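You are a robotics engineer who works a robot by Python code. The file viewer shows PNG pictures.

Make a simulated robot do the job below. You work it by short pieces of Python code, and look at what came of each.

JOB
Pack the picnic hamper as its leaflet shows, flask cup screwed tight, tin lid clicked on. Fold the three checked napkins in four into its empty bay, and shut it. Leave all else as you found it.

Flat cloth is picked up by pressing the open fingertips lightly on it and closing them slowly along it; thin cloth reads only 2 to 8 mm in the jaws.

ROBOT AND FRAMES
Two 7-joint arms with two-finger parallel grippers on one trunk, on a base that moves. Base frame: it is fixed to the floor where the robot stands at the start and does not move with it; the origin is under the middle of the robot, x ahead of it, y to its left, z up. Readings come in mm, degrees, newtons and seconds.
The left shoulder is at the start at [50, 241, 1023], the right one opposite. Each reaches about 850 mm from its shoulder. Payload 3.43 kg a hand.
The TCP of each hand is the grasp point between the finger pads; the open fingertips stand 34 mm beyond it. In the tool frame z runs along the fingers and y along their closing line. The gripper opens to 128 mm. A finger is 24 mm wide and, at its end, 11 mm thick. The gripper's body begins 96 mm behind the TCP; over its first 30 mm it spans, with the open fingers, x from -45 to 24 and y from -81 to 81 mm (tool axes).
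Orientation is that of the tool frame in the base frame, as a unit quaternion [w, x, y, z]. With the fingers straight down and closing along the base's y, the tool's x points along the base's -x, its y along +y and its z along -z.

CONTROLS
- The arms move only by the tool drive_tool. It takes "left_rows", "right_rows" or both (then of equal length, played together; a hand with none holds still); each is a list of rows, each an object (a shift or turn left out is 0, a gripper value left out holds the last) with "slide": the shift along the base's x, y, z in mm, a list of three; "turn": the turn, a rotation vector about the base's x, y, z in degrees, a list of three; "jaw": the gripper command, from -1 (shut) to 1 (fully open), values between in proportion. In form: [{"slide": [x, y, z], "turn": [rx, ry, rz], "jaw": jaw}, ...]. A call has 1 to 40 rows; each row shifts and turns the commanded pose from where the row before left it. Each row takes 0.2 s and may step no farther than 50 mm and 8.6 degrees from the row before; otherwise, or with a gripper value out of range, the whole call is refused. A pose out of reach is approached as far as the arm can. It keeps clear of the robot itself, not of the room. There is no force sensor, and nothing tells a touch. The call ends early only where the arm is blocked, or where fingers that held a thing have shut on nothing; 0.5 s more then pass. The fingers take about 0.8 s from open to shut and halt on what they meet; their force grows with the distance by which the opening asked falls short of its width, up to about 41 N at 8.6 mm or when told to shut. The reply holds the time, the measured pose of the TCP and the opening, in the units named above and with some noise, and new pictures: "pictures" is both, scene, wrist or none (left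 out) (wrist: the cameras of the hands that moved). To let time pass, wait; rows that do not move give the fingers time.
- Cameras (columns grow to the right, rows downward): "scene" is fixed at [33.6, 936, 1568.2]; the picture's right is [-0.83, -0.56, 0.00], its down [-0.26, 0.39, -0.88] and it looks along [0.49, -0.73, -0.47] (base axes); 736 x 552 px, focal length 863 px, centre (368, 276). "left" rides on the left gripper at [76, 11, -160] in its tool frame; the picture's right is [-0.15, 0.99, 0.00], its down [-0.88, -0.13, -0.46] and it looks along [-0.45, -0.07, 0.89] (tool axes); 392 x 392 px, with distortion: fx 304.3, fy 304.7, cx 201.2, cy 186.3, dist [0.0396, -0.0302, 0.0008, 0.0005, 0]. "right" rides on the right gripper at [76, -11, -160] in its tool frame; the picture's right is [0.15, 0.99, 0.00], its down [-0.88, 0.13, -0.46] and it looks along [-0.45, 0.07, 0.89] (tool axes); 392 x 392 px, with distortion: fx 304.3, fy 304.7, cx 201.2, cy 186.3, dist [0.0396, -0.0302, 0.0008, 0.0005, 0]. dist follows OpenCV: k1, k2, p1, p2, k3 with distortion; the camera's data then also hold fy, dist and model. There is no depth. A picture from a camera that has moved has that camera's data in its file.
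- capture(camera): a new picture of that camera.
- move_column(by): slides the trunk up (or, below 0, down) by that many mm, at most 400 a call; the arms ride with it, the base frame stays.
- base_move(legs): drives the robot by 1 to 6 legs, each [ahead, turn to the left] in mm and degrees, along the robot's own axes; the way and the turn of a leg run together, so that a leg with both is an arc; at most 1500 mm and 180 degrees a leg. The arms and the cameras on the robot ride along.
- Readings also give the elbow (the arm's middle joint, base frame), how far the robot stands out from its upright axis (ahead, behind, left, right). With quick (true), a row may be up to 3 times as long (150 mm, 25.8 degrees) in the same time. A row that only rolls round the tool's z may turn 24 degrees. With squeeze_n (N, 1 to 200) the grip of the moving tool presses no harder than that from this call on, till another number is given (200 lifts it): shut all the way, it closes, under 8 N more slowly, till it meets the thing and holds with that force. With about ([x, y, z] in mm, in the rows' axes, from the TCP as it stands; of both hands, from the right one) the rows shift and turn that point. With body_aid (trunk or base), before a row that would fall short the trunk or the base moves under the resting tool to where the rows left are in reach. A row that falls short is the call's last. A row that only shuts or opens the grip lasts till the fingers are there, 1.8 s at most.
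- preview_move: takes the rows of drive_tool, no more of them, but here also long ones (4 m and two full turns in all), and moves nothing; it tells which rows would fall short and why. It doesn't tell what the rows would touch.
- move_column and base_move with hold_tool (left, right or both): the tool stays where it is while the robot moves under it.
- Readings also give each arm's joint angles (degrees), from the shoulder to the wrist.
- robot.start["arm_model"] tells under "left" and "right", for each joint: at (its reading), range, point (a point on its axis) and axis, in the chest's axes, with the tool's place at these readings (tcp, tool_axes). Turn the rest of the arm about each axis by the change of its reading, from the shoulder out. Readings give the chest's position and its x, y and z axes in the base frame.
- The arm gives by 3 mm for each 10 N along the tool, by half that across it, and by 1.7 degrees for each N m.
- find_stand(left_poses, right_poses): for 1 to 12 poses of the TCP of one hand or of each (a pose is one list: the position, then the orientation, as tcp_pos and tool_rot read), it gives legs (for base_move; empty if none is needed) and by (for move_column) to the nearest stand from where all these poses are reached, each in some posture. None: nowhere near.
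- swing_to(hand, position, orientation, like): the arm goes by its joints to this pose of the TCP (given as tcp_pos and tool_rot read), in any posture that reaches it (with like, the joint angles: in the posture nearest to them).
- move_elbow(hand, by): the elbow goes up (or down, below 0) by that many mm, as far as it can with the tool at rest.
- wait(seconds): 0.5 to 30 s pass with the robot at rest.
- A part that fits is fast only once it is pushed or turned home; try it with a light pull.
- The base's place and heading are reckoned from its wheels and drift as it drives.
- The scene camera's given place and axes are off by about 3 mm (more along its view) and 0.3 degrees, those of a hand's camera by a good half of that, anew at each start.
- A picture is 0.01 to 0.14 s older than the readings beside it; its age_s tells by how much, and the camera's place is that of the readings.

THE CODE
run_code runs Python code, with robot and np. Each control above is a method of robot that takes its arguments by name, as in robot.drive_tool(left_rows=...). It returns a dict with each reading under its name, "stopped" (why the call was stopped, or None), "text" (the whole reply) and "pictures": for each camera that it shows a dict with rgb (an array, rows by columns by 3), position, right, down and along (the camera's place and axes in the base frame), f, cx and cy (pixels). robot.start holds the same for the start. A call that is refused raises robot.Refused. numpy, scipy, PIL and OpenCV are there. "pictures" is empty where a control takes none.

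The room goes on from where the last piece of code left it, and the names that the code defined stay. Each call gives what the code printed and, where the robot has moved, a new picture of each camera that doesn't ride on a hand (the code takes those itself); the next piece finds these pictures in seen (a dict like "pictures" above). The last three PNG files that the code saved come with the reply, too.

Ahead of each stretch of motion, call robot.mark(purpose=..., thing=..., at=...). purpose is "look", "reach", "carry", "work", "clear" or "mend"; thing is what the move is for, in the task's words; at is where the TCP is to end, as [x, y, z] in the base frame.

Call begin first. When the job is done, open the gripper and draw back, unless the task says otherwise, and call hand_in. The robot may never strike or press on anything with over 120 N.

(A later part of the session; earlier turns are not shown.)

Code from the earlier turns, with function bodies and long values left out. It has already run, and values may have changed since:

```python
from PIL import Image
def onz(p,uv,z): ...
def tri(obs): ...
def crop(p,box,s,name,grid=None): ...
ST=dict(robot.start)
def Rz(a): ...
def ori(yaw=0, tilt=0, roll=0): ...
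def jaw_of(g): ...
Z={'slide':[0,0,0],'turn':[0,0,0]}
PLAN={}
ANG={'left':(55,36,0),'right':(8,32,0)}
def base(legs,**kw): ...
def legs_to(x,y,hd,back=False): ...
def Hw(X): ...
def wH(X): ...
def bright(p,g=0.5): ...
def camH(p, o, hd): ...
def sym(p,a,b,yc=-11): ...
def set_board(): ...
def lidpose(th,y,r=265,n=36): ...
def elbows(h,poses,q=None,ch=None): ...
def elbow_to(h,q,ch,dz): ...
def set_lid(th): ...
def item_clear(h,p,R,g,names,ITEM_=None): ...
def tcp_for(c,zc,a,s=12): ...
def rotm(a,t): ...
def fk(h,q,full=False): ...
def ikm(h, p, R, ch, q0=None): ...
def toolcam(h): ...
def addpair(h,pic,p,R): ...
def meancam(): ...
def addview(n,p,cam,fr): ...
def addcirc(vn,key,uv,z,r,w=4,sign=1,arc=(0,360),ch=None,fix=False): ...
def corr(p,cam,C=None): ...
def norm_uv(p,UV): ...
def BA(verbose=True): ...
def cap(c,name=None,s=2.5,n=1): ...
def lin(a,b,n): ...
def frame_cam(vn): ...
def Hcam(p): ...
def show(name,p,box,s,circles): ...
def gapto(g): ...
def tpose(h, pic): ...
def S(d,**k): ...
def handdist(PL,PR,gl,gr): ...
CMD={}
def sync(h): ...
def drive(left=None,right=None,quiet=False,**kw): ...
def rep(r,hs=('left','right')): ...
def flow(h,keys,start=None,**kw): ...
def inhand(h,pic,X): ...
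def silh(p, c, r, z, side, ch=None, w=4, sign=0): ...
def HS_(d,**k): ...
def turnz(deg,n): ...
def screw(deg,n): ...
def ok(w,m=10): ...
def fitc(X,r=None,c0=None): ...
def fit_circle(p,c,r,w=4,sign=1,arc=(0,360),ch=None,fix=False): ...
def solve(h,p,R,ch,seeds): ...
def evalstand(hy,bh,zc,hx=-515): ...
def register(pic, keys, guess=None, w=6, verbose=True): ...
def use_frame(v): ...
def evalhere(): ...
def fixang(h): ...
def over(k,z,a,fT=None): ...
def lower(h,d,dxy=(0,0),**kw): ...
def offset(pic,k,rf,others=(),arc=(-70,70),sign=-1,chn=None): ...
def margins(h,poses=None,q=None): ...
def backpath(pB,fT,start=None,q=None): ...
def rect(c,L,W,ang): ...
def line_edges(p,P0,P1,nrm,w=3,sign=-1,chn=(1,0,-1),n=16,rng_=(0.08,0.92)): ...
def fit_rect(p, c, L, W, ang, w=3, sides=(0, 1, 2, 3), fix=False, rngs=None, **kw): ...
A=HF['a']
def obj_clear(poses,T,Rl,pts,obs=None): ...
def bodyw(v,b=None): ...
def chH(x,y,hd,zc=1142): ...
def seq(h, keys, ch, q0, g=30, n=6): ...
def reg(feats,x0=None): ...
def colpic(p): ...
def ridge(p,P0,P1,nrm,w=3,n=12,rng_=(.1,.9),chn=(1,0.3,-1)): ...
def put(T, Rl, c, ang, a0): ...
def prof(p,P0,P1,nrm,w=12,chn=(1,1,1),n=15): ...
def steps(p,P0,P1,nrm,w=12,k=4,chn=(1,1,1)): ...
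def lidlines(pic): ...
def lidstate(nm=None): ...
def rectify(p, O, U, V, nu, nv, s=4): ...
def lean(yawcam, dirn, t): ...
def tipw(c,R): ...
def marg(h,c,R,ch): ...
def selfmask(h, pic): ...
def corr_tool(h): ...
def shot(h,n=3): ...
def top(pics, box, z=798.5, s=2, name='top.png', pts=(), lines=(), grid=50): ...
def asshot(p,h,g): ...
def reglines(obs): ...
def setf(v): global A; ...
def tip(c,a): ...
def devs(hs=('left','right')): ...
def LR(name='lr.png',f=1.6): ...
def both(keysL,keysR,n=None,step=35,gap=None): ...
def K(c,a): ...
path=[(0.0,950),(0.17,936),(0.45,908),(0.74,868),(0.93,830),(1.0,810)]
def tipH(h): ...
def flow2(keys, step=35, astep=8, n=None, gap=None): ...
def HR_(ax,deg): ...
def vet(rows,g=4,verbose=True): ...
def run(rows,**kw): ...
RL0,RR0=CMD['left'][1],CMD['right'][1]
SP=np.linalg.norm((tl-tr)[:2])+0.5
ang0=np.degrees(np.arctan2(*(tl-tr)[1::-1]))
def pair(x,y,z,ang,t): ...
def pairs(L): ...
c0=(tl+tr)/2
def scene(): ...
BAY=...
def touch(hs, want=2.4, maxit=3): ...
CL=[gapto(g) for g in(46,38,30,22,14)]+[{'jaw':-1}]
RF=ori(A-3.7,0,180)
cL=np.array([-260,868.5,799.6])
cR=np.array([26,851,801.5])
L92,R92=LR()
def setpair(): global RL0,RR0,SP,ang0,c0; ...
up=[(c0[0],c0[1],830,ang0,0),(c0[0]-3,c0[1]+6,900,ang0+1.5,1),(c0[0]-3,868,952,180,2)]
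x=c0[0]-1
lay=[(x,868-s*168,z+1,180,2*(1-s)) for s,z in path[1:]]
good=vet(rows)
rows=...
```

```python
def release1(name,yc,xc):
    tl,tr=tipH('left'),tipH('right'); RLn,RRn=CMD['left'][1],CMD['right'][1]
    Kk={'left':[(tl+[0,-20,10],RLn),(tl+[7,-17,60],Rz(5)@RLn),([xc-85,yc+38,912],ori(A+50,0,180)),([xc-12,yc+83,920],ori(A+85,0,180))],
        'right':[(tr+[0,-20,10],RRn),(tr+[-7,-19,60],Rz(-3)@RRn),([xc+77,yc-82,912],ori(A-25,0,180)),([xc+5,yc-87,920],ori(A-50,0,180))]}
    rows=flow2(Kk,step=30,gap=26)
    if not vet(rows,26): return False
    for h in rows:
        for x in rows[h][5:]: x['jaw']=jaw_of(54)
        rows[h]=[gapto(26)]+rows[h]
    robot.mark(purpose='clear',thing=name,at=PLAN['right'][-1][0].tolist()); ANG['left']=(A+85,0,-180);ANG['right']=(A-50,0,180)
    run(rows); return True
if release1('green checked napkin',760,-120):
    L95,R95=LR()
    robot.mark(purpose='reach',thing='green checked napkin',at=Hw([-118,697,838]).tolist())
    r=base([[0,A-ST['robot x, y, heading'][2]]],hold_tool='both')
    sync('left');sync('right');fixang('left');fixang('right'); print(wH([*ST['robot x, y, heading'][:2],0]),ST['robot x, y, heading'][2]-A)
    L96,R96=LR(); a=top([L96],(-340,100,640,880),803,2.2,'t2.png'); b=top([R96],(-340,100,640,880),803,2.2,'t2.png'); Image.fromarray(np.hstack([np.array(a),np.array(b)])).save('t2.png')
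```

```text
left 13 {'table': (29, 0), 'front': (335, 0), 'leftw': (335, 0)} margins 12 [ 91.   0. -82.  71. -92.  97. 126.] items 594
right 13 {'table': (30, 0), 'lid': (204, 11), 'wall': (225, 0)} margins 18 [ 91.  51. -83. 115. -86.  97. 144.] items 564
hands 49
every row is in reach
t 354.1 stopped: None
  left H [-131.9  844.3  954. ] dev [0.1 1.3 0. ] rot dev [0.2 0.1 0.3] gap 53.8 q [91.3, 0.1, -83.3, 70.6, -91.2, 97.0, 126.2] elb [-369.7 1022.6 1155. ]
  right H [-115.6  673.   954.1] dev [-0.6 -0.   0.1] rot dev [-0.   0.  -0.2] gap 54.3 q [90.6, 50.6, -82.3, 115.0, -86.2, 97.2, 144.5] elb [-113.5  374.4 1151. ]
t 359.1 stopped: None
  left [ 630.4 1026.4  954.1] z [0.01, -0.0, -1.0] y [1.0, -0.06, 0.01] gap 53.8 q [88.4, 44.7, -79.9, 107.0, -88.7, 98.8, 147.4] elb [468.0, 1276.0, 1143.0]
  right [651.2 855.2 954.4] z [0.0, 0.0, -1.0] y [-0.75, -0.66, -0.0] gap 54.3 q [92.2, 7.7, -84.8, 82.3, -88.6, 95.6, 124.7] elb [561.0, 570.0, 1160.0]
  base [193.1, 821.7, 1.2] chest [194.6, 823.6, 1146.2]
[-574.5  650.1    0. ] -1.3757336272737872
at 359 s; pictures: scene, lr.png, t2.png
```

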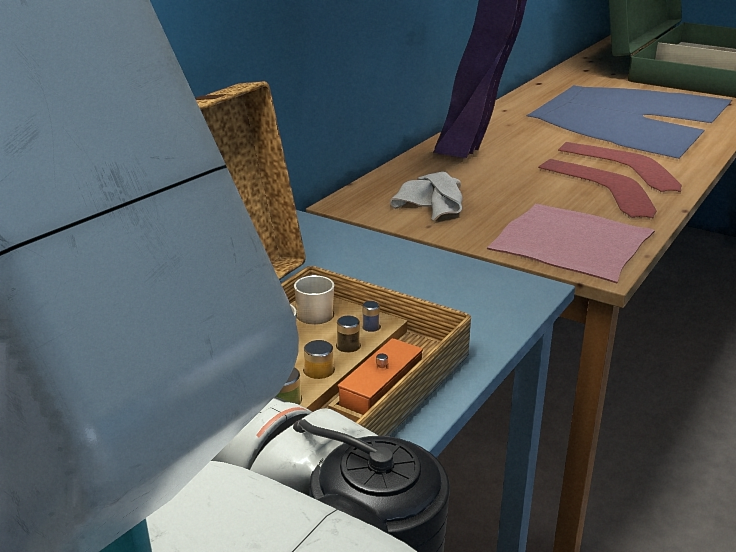

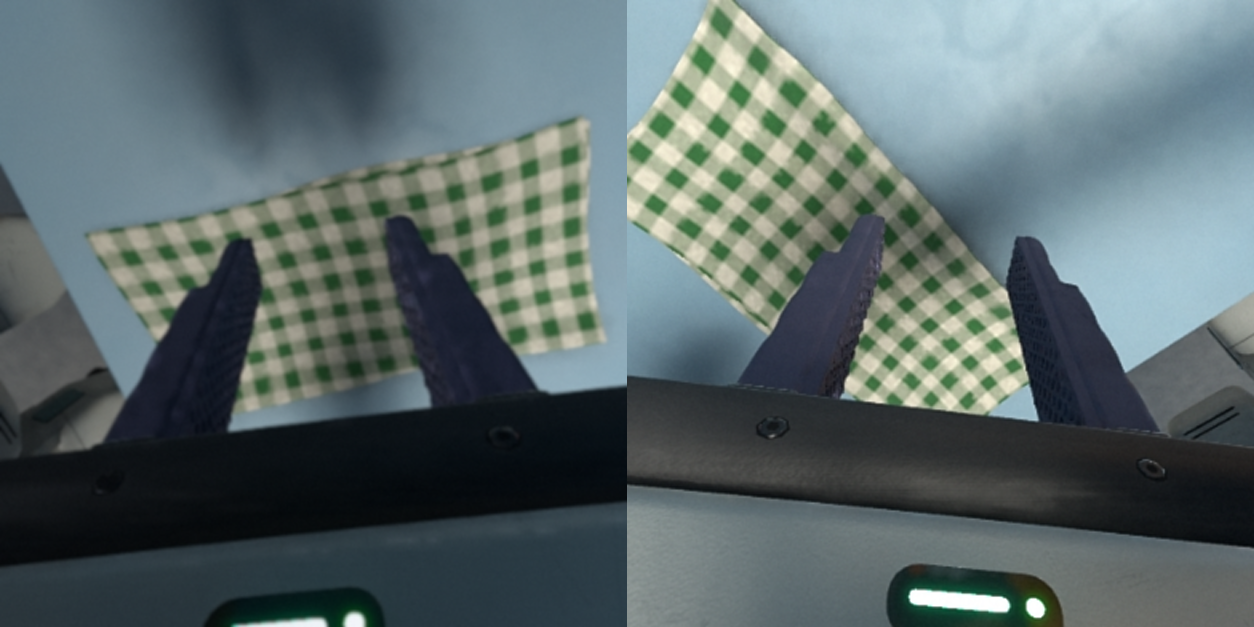

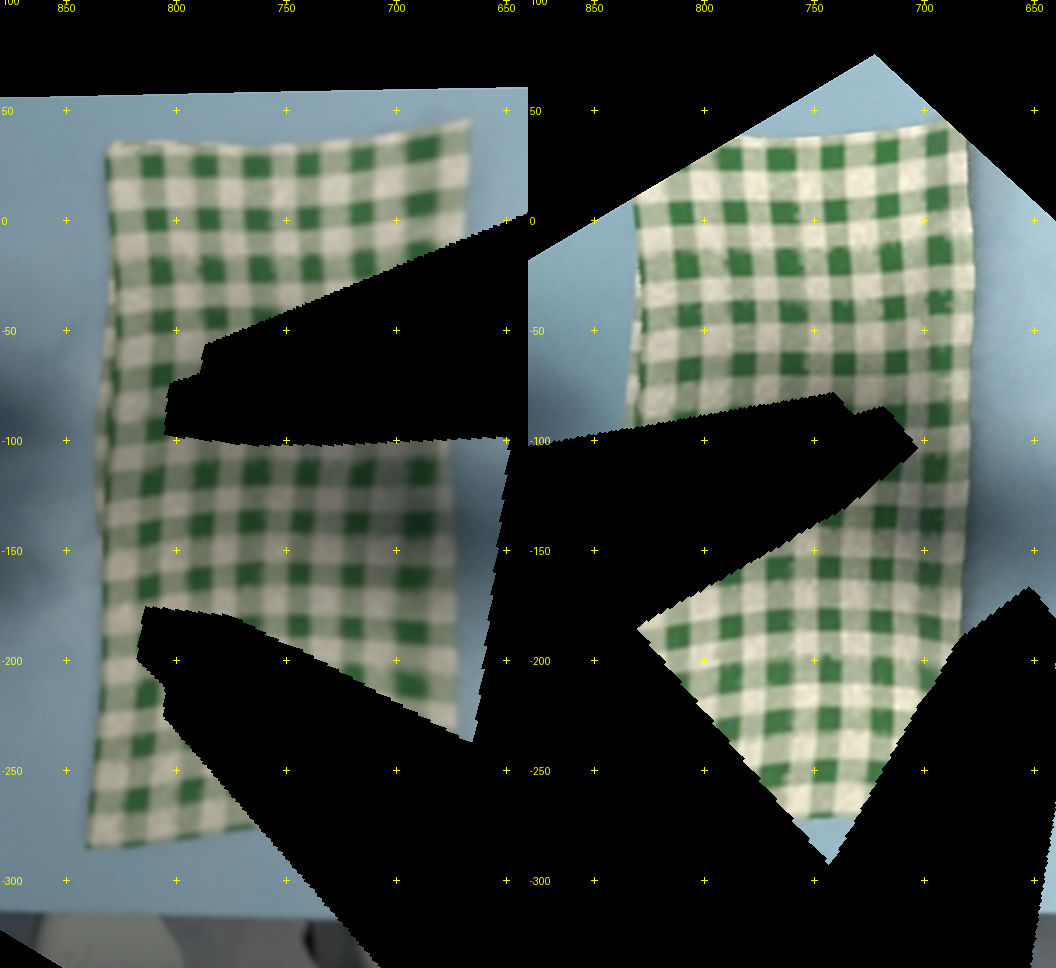

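```python
RLm=HR_([0,1,0],0.3)@ori(A+92.5,-6,180); RRv=ori(A-86,0,180)
cL=np.array([-124,824.5,807.5]);cR=np.array([-114.5,694,806.5])
rows=flow2({'left':[(cL+[0,4,40],RLm),(cL,RLm)],'right':[(cR+[0,-4,40],ori(A-81,0,180)),(cR,RRv)]},step=24,gap=54)
def tipsview(pic,h,box,name,z=802):
    p,R=tpose(h,pic); g=ST[h+'_finger_gap']/2; X=wH(np.array([[x,y,34] for y in(g,g+11,-g,-g-11) for x in(-12,12)])@R.T+p); print(X[[1,3,5,7]].round(1).tolist())
    return top([dict((k,v) for k,v in pic.items() if k!='hand')],box,z,7,name,pts=[(x,(255,0,0)) for x in X],grid=10)
if vet(rows,54):
    ANG['left']=(A+92.5,-6,-180);ANG['right']=(A-86,0,180)
    run(rows); L97=shot('left',5); R97=shot('right'); tipsview(L97,'left',(-185,-65,795,855),'t2.png'); crop(bright(L97,.6),(100,80,310,220),4,'l97.png',grid=10); crop(R97,(0,60,392,260),2.5,'r97.png',grid=20)
```

```text
left 6 {'table': (9, 5), 'wall': (394, 3), 'leftw': (523, 5)} margins 19 [ 75.  47. -84. 105. -98.  83. 151.] items 765
right 6 {'table': (9, 5), 'leftw': (217, 5), 'front': (218, 5)} margins 13 [ 82.   2. -92.  76. -97.  86. 159.] items 569
hands 53
every row is in reach
t 360.9 stopped: None
  left H [-123.9  829.2  840.4] dev [ 0.1  1.2 -0.9] rot dev [ 0.2 -0.   0. ] gap 53.8 q [74.8, 46.8, -83.7, 105.2, -98.2, 83.1, 151.4] elb [-294.1 1100.2 1089. ]
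  right H [-115.5  694.1  840.5] dev [-1.   0.1 -0. ] rot dev [ 0.2  0.  -0.1] gap 54.3 q [82.0, 2.0, -92.3, 76.0, -97.2, 85.4, 159.4] elb [-219.9  413.2 1102. ]
[[-97.6, 837.4, 805.8], [-86.6, 837.8, 805.8], [-151.3, 835.0, 806.1], [-162.3, 834.5, 806.1]]
at 361 s; pictures: scene, t2.png, l97.png, r97.png
```

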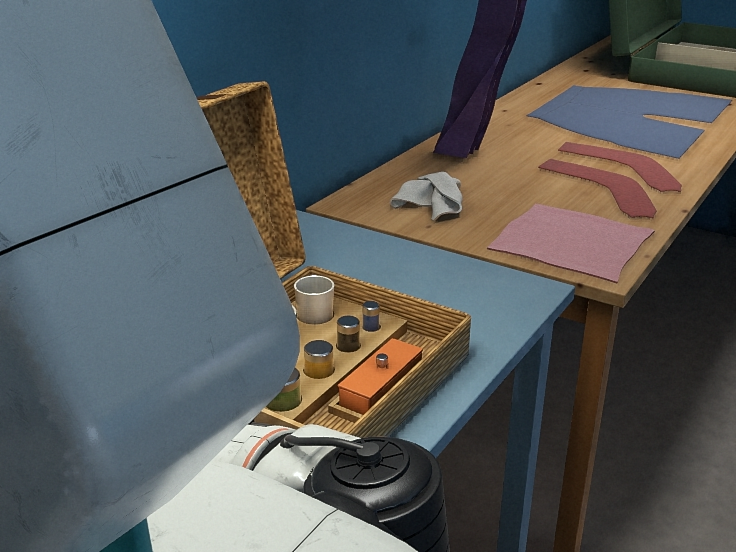

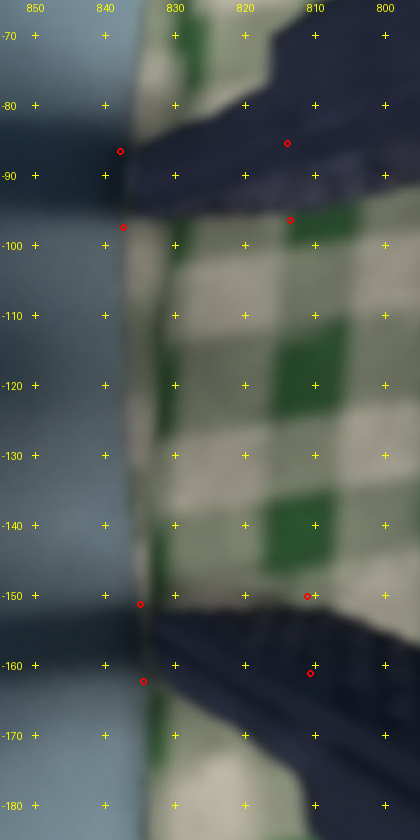

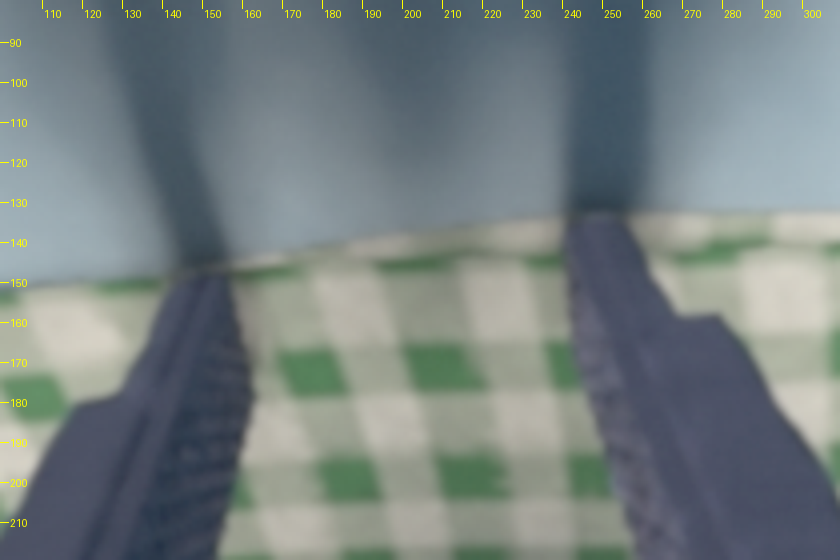

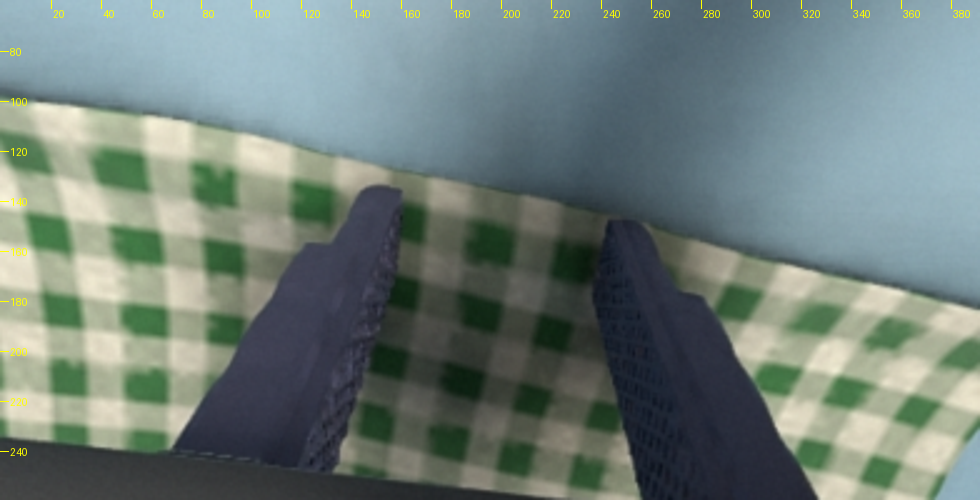

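```python
drive([HS_([0,0.7,-4]),S([0,0,-2.6]),S([0,0,-1.4])],[S([0,0,-2.8]),S([0,0,-2]),S([0,0,-1])]); d=devs()
if all(2<d[h][2]<4.6 for h in d):
    robot.mark(purpose='work',thing='green checked napkin',at=CMD['right'][0].tolist())
    drive(CL,CL); devs()
L98,R98=LR(); a=top([L98],(-300,60,640,880),803,2.2,'t2.png'); b=top([R98],(-300,60,640,880),803,2.2,'t2.png'); Image.fromarray(np.hstack([np.array(a),np.array(b)])).save('t2.png'); crop(bright(L98,.6),(100,80,310,220),4,'l97.png',grid=10)
```

```text
t 361.7 stopped: None
  left H [-123.7  830.   836.3] dev [0.3 1.3 3. ] rot dev [ 0.2 -0.   0. ] gap 54.0 q [74.3, 46.8, -83.8, 104.7, -98.6, 82.7, 151.0] elb [-295.1 1100.3 1087. ]
  right H [-115.4  694.   837.8] dev [-0.9  0.   3.1] rot dev [ 0.2 -0.3  0.1] gap 54.0 q [81.7, 1.9, -92.6, 75.9, -97.6, 85.0, 159.4] elb [-220.9  413.3 1101. ]
left tip [-123.7  825.   803.1] dev [ 0.3 -0.2  3.6] rot [ 0.1  0.  -0. ] gap 54.0
right tip [-114.1  694.1  803.7] dev [0.2 0.1 3. ] rot [-0.  -0.3 -0. ] gap 54.0
t 368.8 stopped: None
  left H [-123.7  829.4  836.6] dev [0.3 0.7 3.3] rot dev [-0.2 -0.3 -0.1] gap 3.6 q [74.2, 47.1, -83.6, 105.1, -98.6, 82.3, 150.8] elb [-296.1 1101.3 1087. ]
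  right H [-115.2  694.5  837.8] dev [-0.7  0.5  3.1] rot dev [ 0.3 -0.3  0.1] gap 7.3 q [81.7, 2.0, -92.5, 75.9, -97.5, 84.9, 159.2] elb [-220.9  413.3 1101. ]
left tip [-123.4  824.3  803.2] dev [ 0.4 -0.8  3.7] rot [-0.3 -0.3 -0.2] gap 3.6
right tip [-113.9  694.7  803.6] dev [0.5 0.6 2.9] rot [ 0.2 -0.2  0. ] gap 7.3
at 369 s; pictures: scene, lr.png, t2.png, l97.png
```

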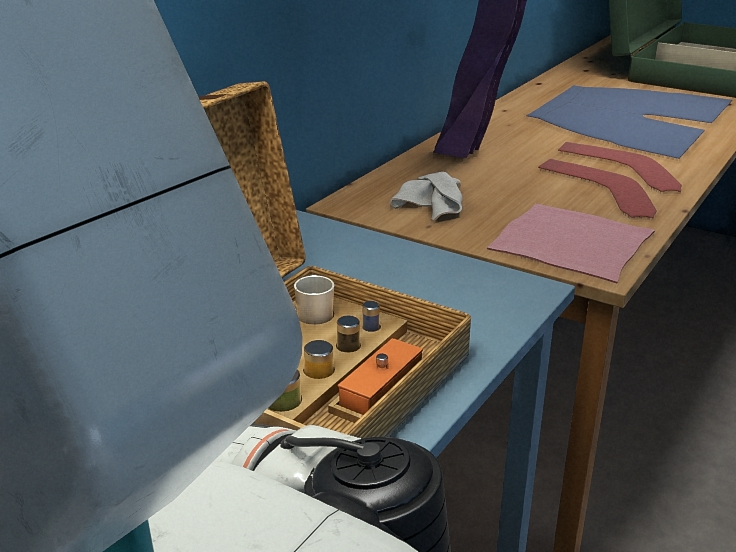

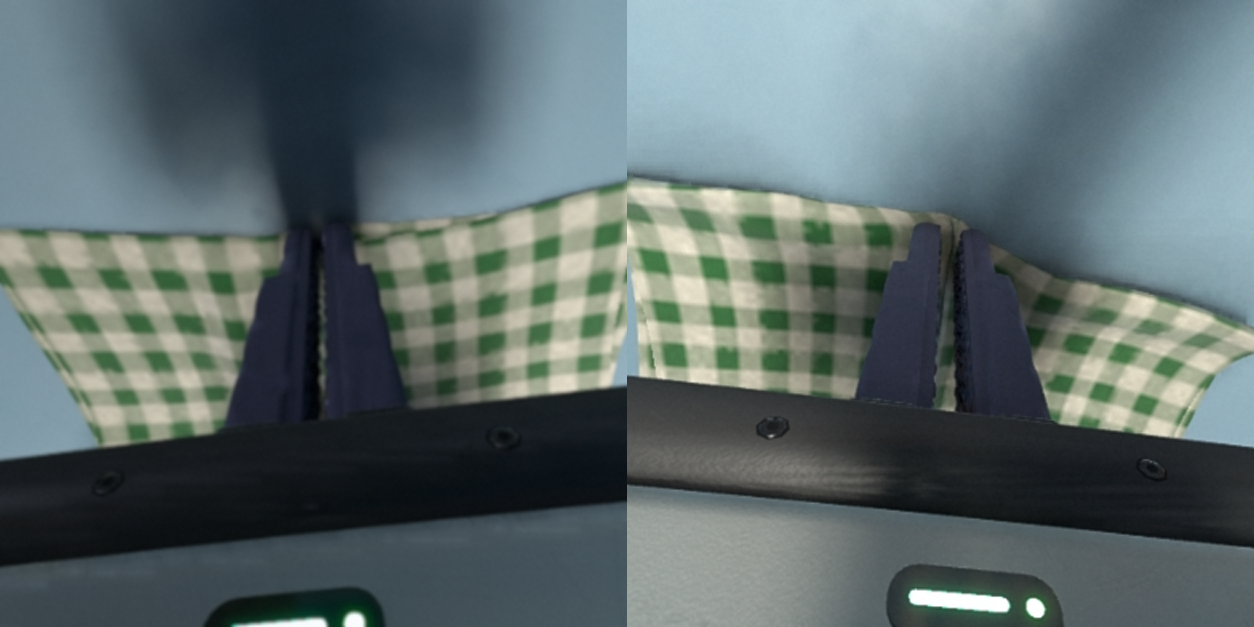

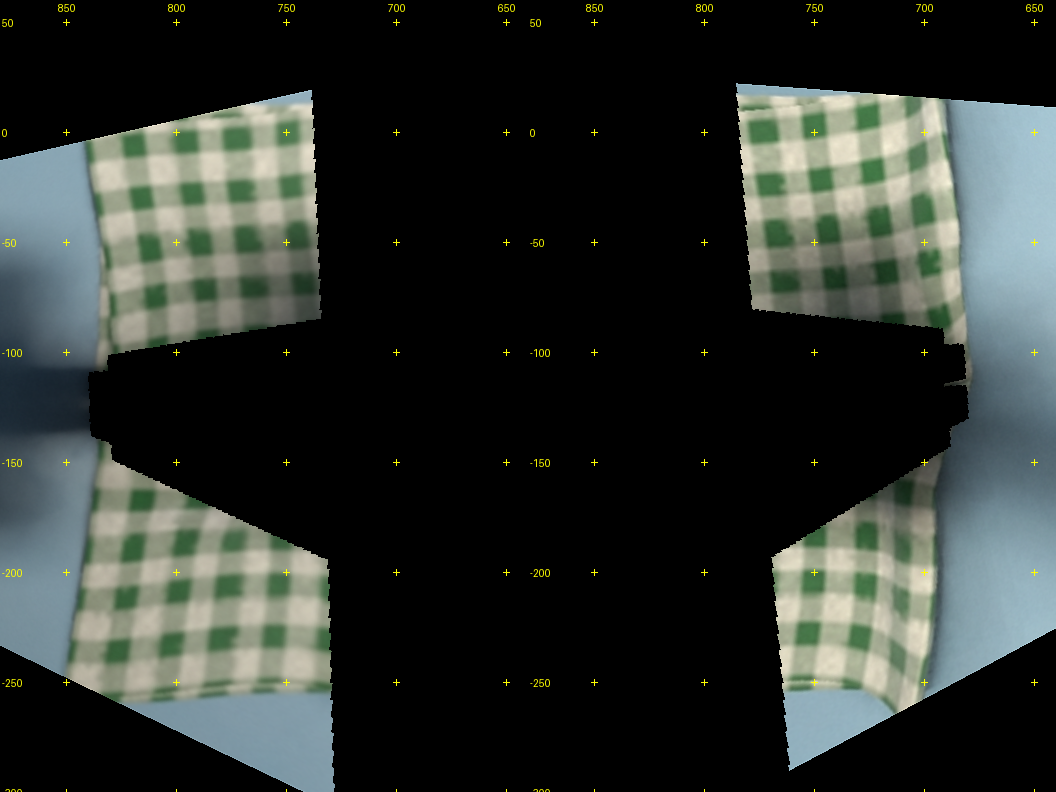

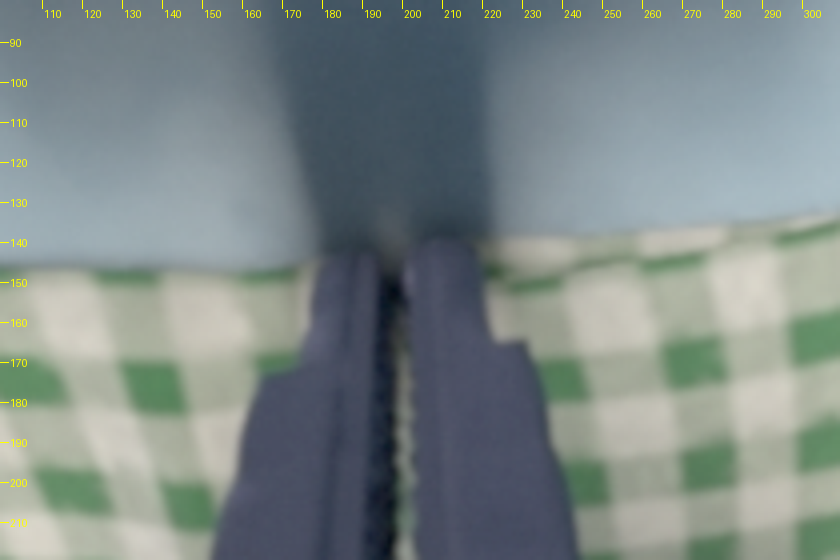

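```python
setpair(); b=wH([*ST['robot x, y, heading'][:2],0])
carry=[(c0[0],c0[1],835,ang0,0),(c0[0]+3,c0[1]-10,950,ang0-1,3),(b[0]+490,b[1]-10,1045,89,10)]
rows=flow2(pairs(carry),step=26)
if vet(rows):
    w=Hw([-618,160,0]); robot.mark(purpose='carry',thing='green checked napkin',at=Hw([-180,95,865]).tolist())
    run(rows); L99,R99=LR('lr0.png')
    if ST['left_finger_gap']>2.1 and ST['right_finger_gap']>3:
        legs=legs_to(w[0],w[1],A); legs[0][1]+=1.5; legs[2][1]-=2.5; print(legs)
        r=base(legs); sync('right');sync('left'); fixang('left'); fixang('right')
        print(wH([*ST['robot x, y, heading'][:2],0]),ST['robot x, y, heading'][2]-A)
        L100,R100=LR(); top([L100,R100],(-340,100,-100,400),872,2,'t2.png',lines=[(np.array([[65,273],[-257,273],[-257,-297]]),(0,255,0))])
```

```text
132.0434909070002 94.14147572513475 [-119.2  759.6  800.1]
left 12 {'table': (26, 0), 'wall': (375, 11), 'lid': (446, 11)} margins 14 [100.  24. -74.  92. -86. 101. 157.] items 674
right 12 {'table': (29, 0), 'leftw': (225, 0), 'front': (226, 0)} margins 9 [104.  21. -78.  90. -87. 104. 160.] items 546
hands 54
every row is in reach
t 371.7 stopped: None
  left H [ -89.6  710.5 1078.3] dev [-0.7  0.7 -0.1] rot dev [-0.2 -0.1 -0. ] gap 2.8 q [100.6, 24.5, -73.9, 92.4, -86.1, 101.0, 157.3] elb [-231.7  997.3 1205. ]
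  right H [ -92.7  574.2 1079.9] dev [-1.2 -0.   0.4] rot dev [ 0.3 -0.2  0.1] gap 3.9 q [109.0, 22.3, -84.5, 90.8, -81.5, 98.2, 159.5] elb [-251.8  304.5 1243. ]
[[0, np.float64(-92.19401722643514)], [np.float64(492.01999217514276), 0], [0, np.float64(92.56975085370891)]]
t 383.8 stopped: None
  left [ 656.   425.7 1077.3] z [0.17, -0.09, -0.98] y [0.99, 0.02, 0.17] gap 2.5 q [100.5, 24.6, -74.0, 92.6, -86.2, 100.9, 157.1] elb [492.0, 701.0, 1204.0]
  right [ 663.3  289.2 1079.4] z [0.18, 0.02, -0.98] y [-0.98, -0.06, -0.18] gap 1.7 q [108.9, 22.3, -84.5, 90.7, -81.6, 98.2, 159.3] elb [525.0, 9.0, 1243.0]
  base [174.3, 331.2, 3.4] chest [178.5, 330.4, 1145.9]
[-615.3  160.9    0. ] 0.8242663727262127
at 385 s; pictures: scene, lr0.png, lr.png, t2.png
```

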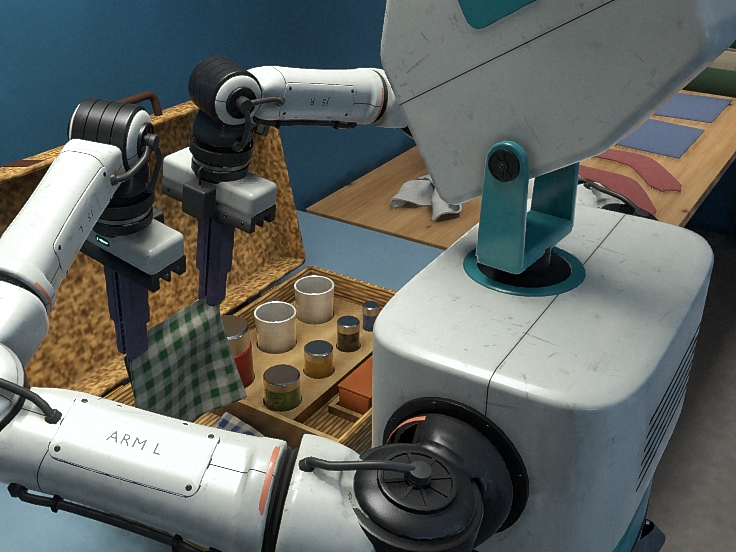

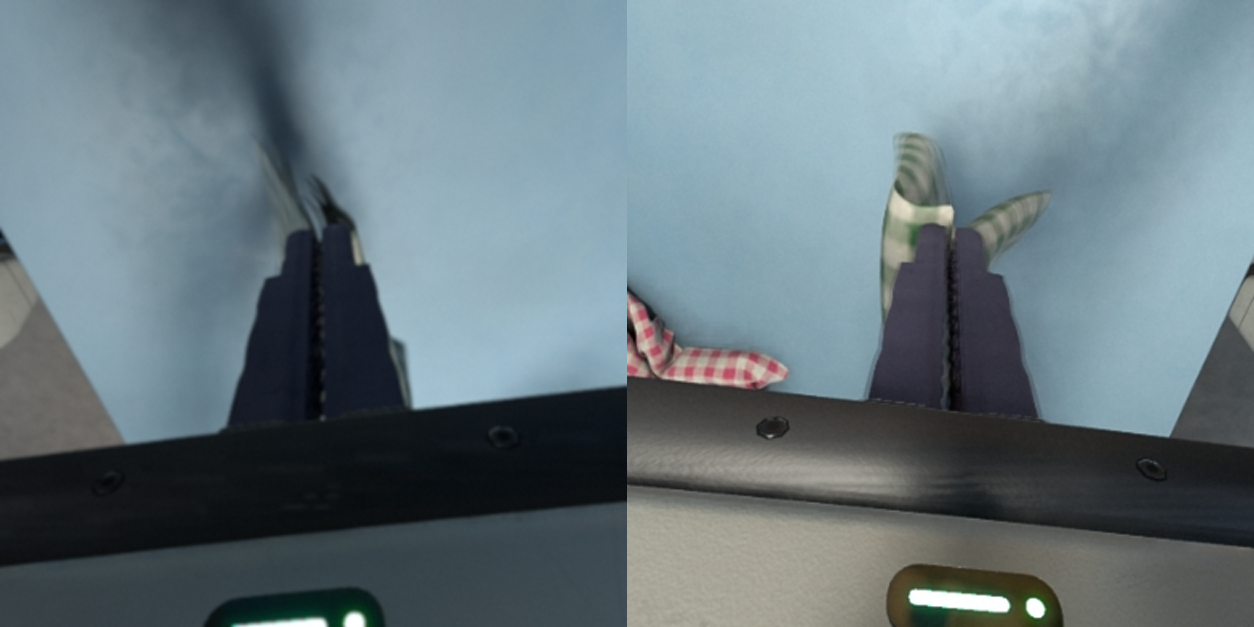

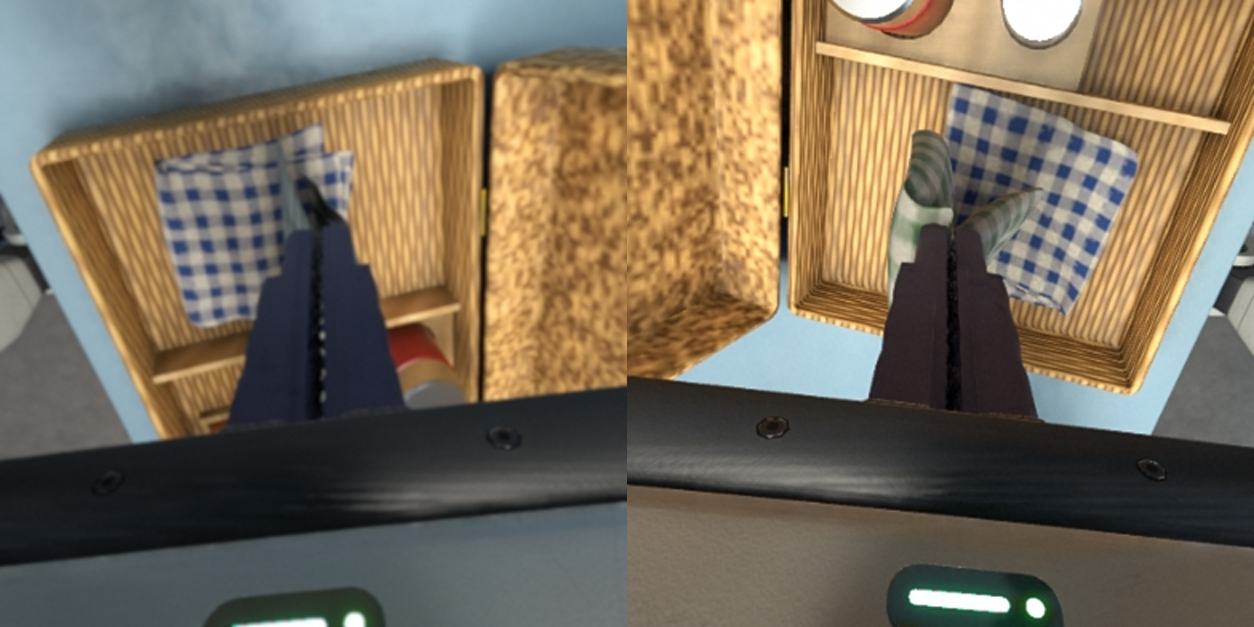

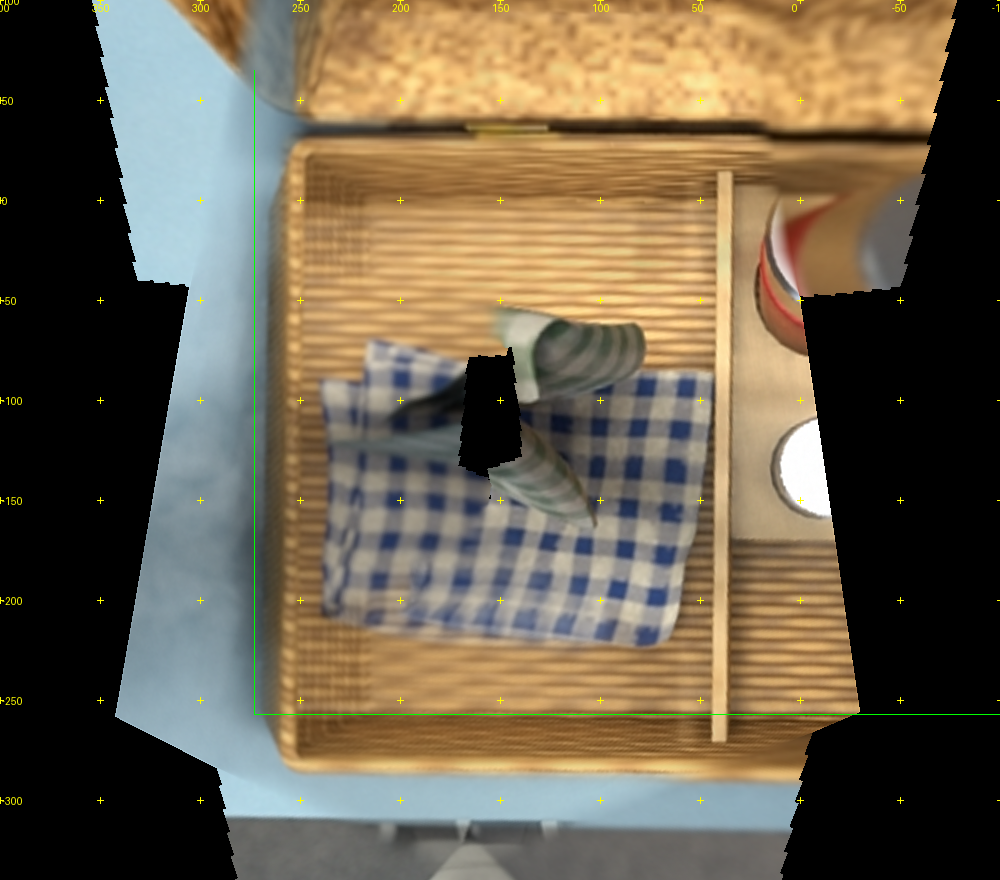

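```python
d1_=onz(R100,(118.8,30),849); d2_=onz(R100,(375.6,80),849); print(d1_,d2_)
setf(reglines([((0,252.5),1,269.3),((-260,256),1,269.3),((-286,230),0,-257),((-290,20),0,-257),(d1_[:2],1,55),(d2_[:2],1,55),(d1_[:2],0,55.7)]))
L100,R100=LR(); top([L100,R100],(-300,100,0,340),872,2,'t2.png',lines=[(np.array([[65,273],[-257,273],[-257,-297]]),(0,255,0))])
print(wH([*ST['robot x, y, heading'][:2],0]),ST['robot x, y, heading'][2]-A,tipH('left'),tipH('right'))
S100=scene(); crop(bright(S100,.7),(90,270,300,460),4.5,'s84.png',grid=10)
```

```text
[ 23.   39.7 849. ] [-278.5   41.8  849. ]
frame [764.1 180.8   1.9] [-0.6 -0.3  1.  -0.5  1.2 -0.3 -0.5]
[-584.5  169.7    0. ] 1.5231603472652964 [ -94.3  243.4 1044.3] [ -90.2  112.3 1045.8]
at 385 s; pictures: lr.png, t2.png, s84.png
```

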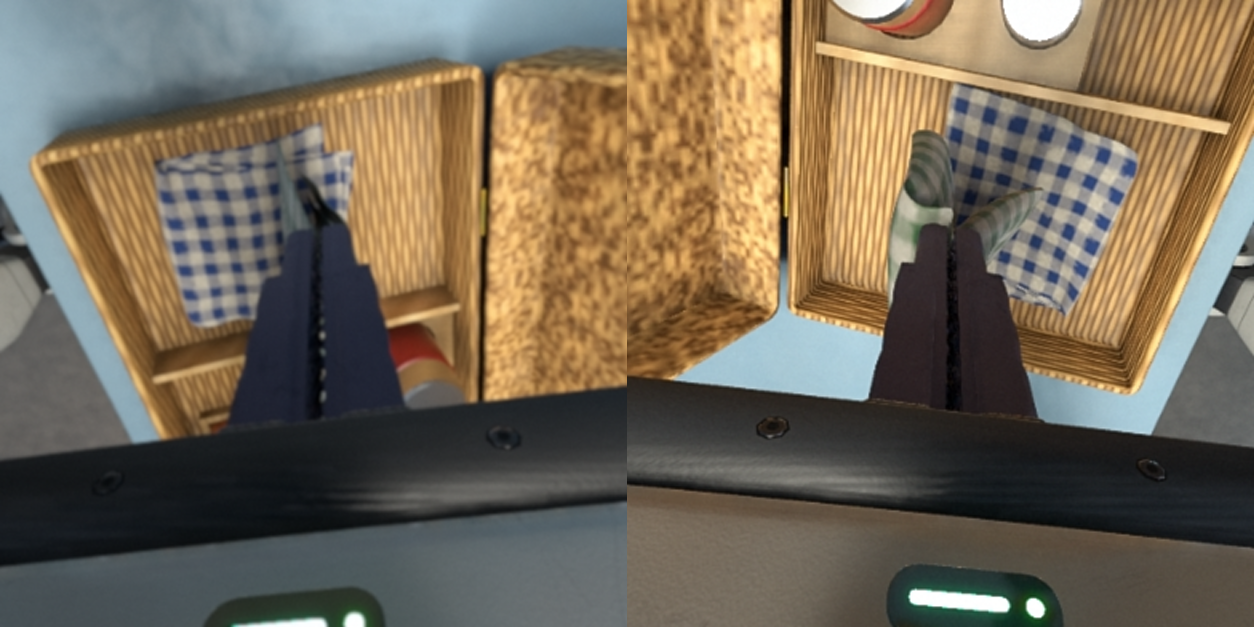

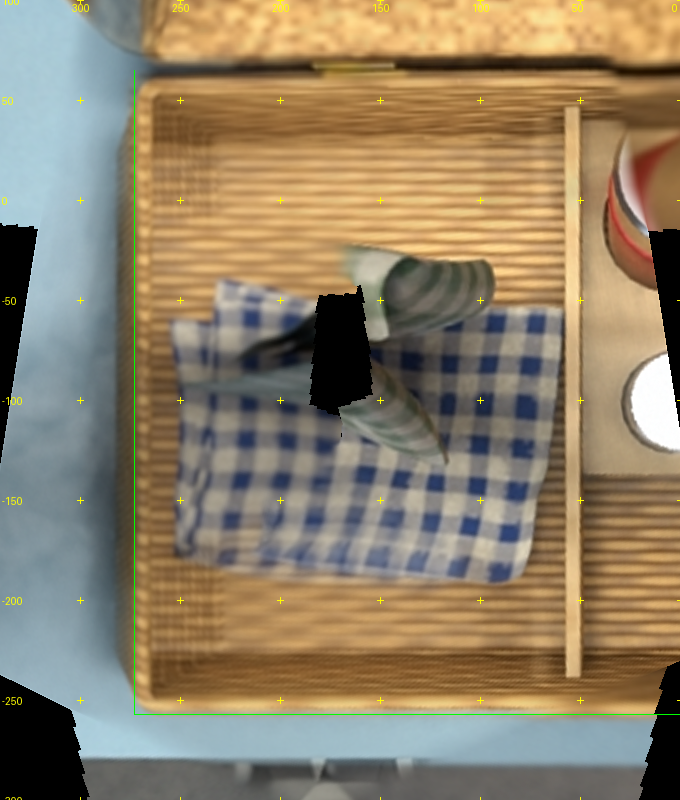

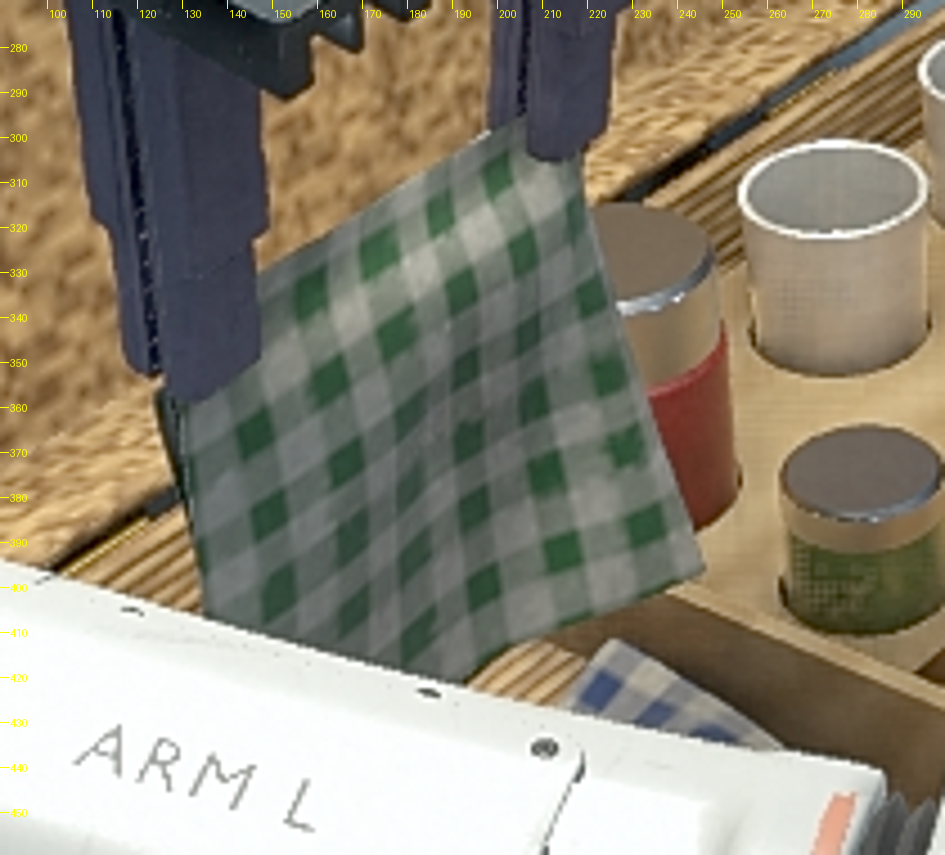

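```python
print(tri([(S100,(246,396)),(R100,(259.4,118))]))
setpair()
def lay2(dz=0,xe=-185,y=160,yawin=7):
    L=[(-30,y+3,1022,90,14),(6,y,975+dz,90,18),(-10,y,953+dz,90,18),(-50,y,945+dz,90,16),(-94,y,921+dz,90,13),(-138,y,881+dz,90,9),(xe+15,y,842+dz,90,6),(xe,y,822+dz,90,5)]
    Kk=pairs(L); f=[0,0,0,.2,.5,.8,1,1]
    Kk['left']=[(c,Rz(-yawin*f[i])@R) for i,(c,R) in enumerate(Kk['left'])]; Kk['right']=[(c+[0,0,4*f[i]],Rz(yawin*f[i])@R) for i,(c,R) in enumerate(Kk['right'])]
    return Kk
Kk=lay2(7); rows=flow2(Kk,step=22); vet(rows)
```

```text
(array([-129.9,  108. ,  911.5]), [0.2, 0.2])
131.72619194561267 91.76436250720947 [ -92.2  177.9 1045.1]
left 18 {'leftw': (16, 17), 'table': (27, 17), 'front': (32, 17)} margins 2 [  77.   32.  -89.  122. -115.   83.  170.] items 183
right 18 {'div': (20, 17), 'front': (32, 17), 'table': (33, 17)} margins 2 [  63.   31.  -74.  125. -123.  102.  170.] items 62
hands 54
every row is in reach
at 385 s; pictures: scene
```

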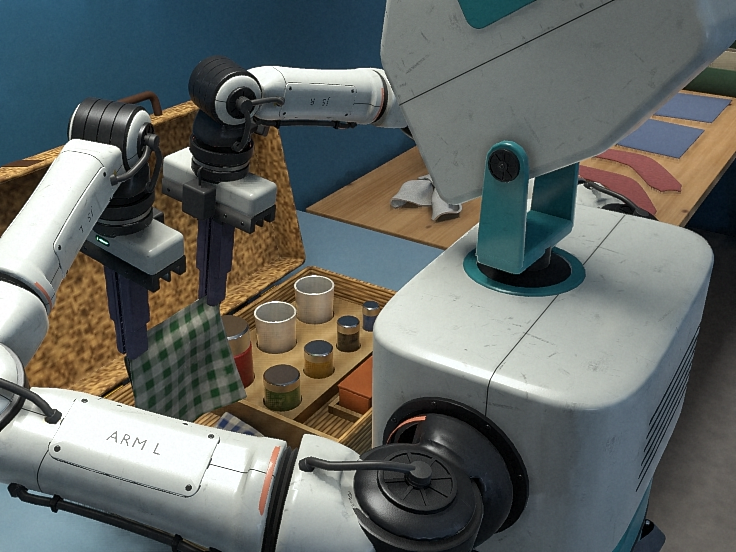

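```python
Kk=lay2(6,yawin=10); rows=flow2(Kk,step=21)
if vet(rows):
    robot.mark(purpose='carry',thing='green checked napkin',at=PLAN['right'][-1][0].tolist())
    run(rows); devs(); L101,R101=LR(); S101=scene(); crop(bright(S101,.7),(50,340,330,552),3.6,'s84.png',grid=10)
```

```text
left 19 {'leftw': (14, 18), 'table': (26, 18), 'front': (31, 18)} margins 5 [  79.   32.  -91.  122. -114.   81.  167.] items 183
right 19 {'div': (19, 18), 'front': (31, 18), 'table': (32, 18)} margins 2 [  70.   33.  -81.  126. -120.   95.  170.] items 61
hands 54
every row is in reach
t 388.9 stopped: None
  left H [-192.5  231.3  861.6] dev [0.2 0.5 0.9] rot dev [-0.2 -0.7  0.2] gap 2.5 q [79.4, 32.4, -91.0, 122.9, -115.1, 80.5, 167.8] elb [-271.7  566.4 1096. ]
  right H [-194.4   93.3  866. ] dev [-0.7  0.9  0.2] rot dev [ 0.5 -0.2 -0.2] gap 1.7 q [75.6, 33.7, -86.6, 125.9, -117.6, 90.6, 172.8] elb [-260.4 -220.4 1081.1]
left tip [-184.4  224.8  829.4] dev [ 0.2 -0.9  1.3] rot [-0.3 -0.6  0.2] gap 2.5
right tip [-184.7   95.3  833.1] dev [0.2 1.  0.1] rot [ 0.4 -0.2 -0.2] gap 1.7
at 389 s; pictures: scene, lr.png, s84.png
```

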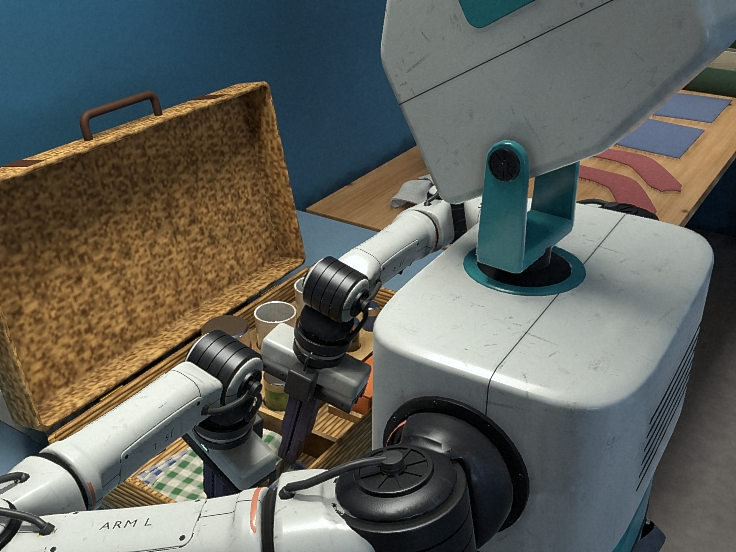

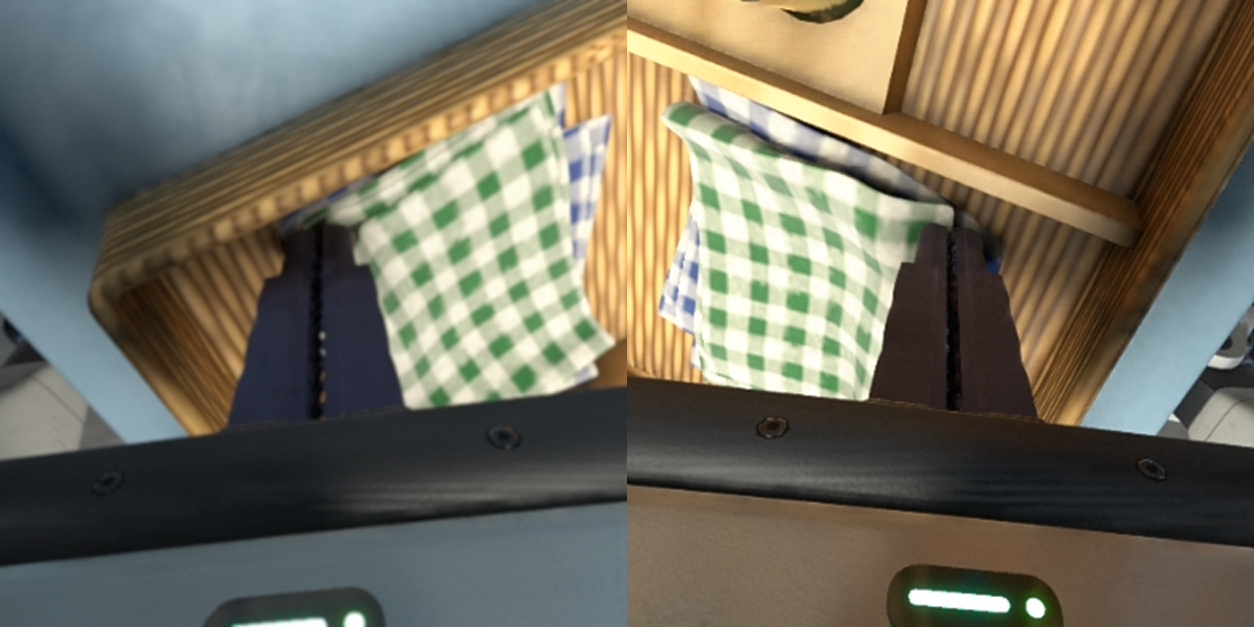

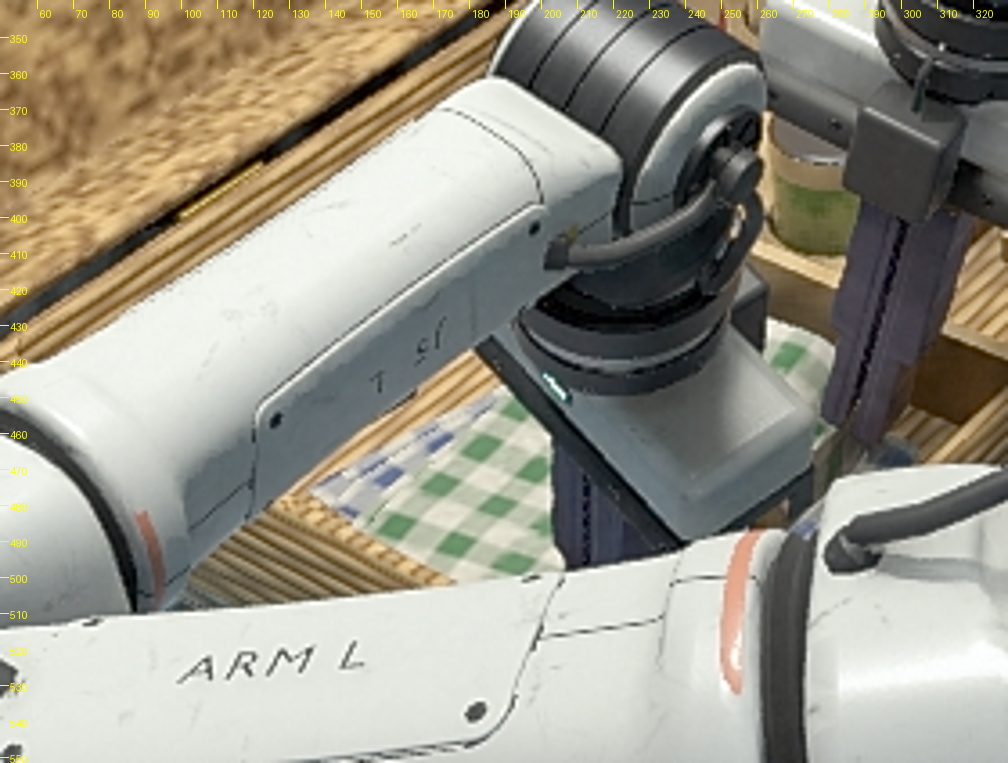

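```python
def release2(name):
    RLn,RRn=CMD['left'][1],CMD['right'][1]; tl,tr=tipH('left'),tipH('right')
    Kk={'left':[(tl+[-19,-2,12],Rz(-7)@RLn),(tl+[-22,0,60],Rz(-14)@RLn),([-160,275,965],ori(A+40,5,180))],
        'right':[(tr+[-19,2,12],Rz(9)@RRn),(tr+[-22,0,60],Rz(16)@RRn),([-150,55,965],ori(A-45,5,180))]}
    rows=flow2(Kk,step=28,gap=26)
    if not vet(rows,26): return False
    robot.mark(purpose='clear',thing=name,at=PLAN['right'][-1][0].tolist())
    for h in rows: rows[h]=[gapto(26)]+rows[h]
    ANG['left']=(A+40,5,-180);ANG['right']=(A-45,5,180); run(rows); return True
if release2('green checked napkin'):
    L102,R102=LR(); S102=scene(); crop(bright(S102,.7),(50,340,330,552),3.6,'s84.png',grid=10)
    a=top([L102],(-280,60,30,290),822,2.2,'t2.png',lines=BAY); b=top([R102],(-280,60,30,290),822,2.2,'t2.png',lines=BAY); Image.fromarray(np.hstack([np.array(a),np.array(b)])).save('t2.png')
```

```text
left 7 {'front': (6, 0), 'leftw': (11, 0), 'table': (32, 0)} margins 9 [ 98.  28. -84. 106. -84. 100. 117.] items 196
right 7 {'front': (5, 0), 'div': (17, 0), 'table': (38, 0)} margins 5 [ 94.  32. -78. 107. -87. 105. 122.] items 94
hands 51
every row is in reach
t 391.5 stopped: None
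  left H [-163.3  274.8  998.5] dev [-1.   1.7 -0.4] rot dev [-0.  -0.2 -0.2] gap 25.5 q [97.2, 28.3, -82.2, 106.7, -85.2, 101.2, 117.2] elb [-259.3  547.  1184. ]
  right H [-153.5   56.9  999.4] dev [-1.4 -0.2  0.5] rot dev [0.2 0.4 0. ] gap 25.8 q [97.7, 32.3, -82.7, 107.0, -84.3, 101.4, 121.5] elb [-251.2 -213.7 1185. ]
at 391 s; pictures: scene, lr.png, s84.png, t2.png
```

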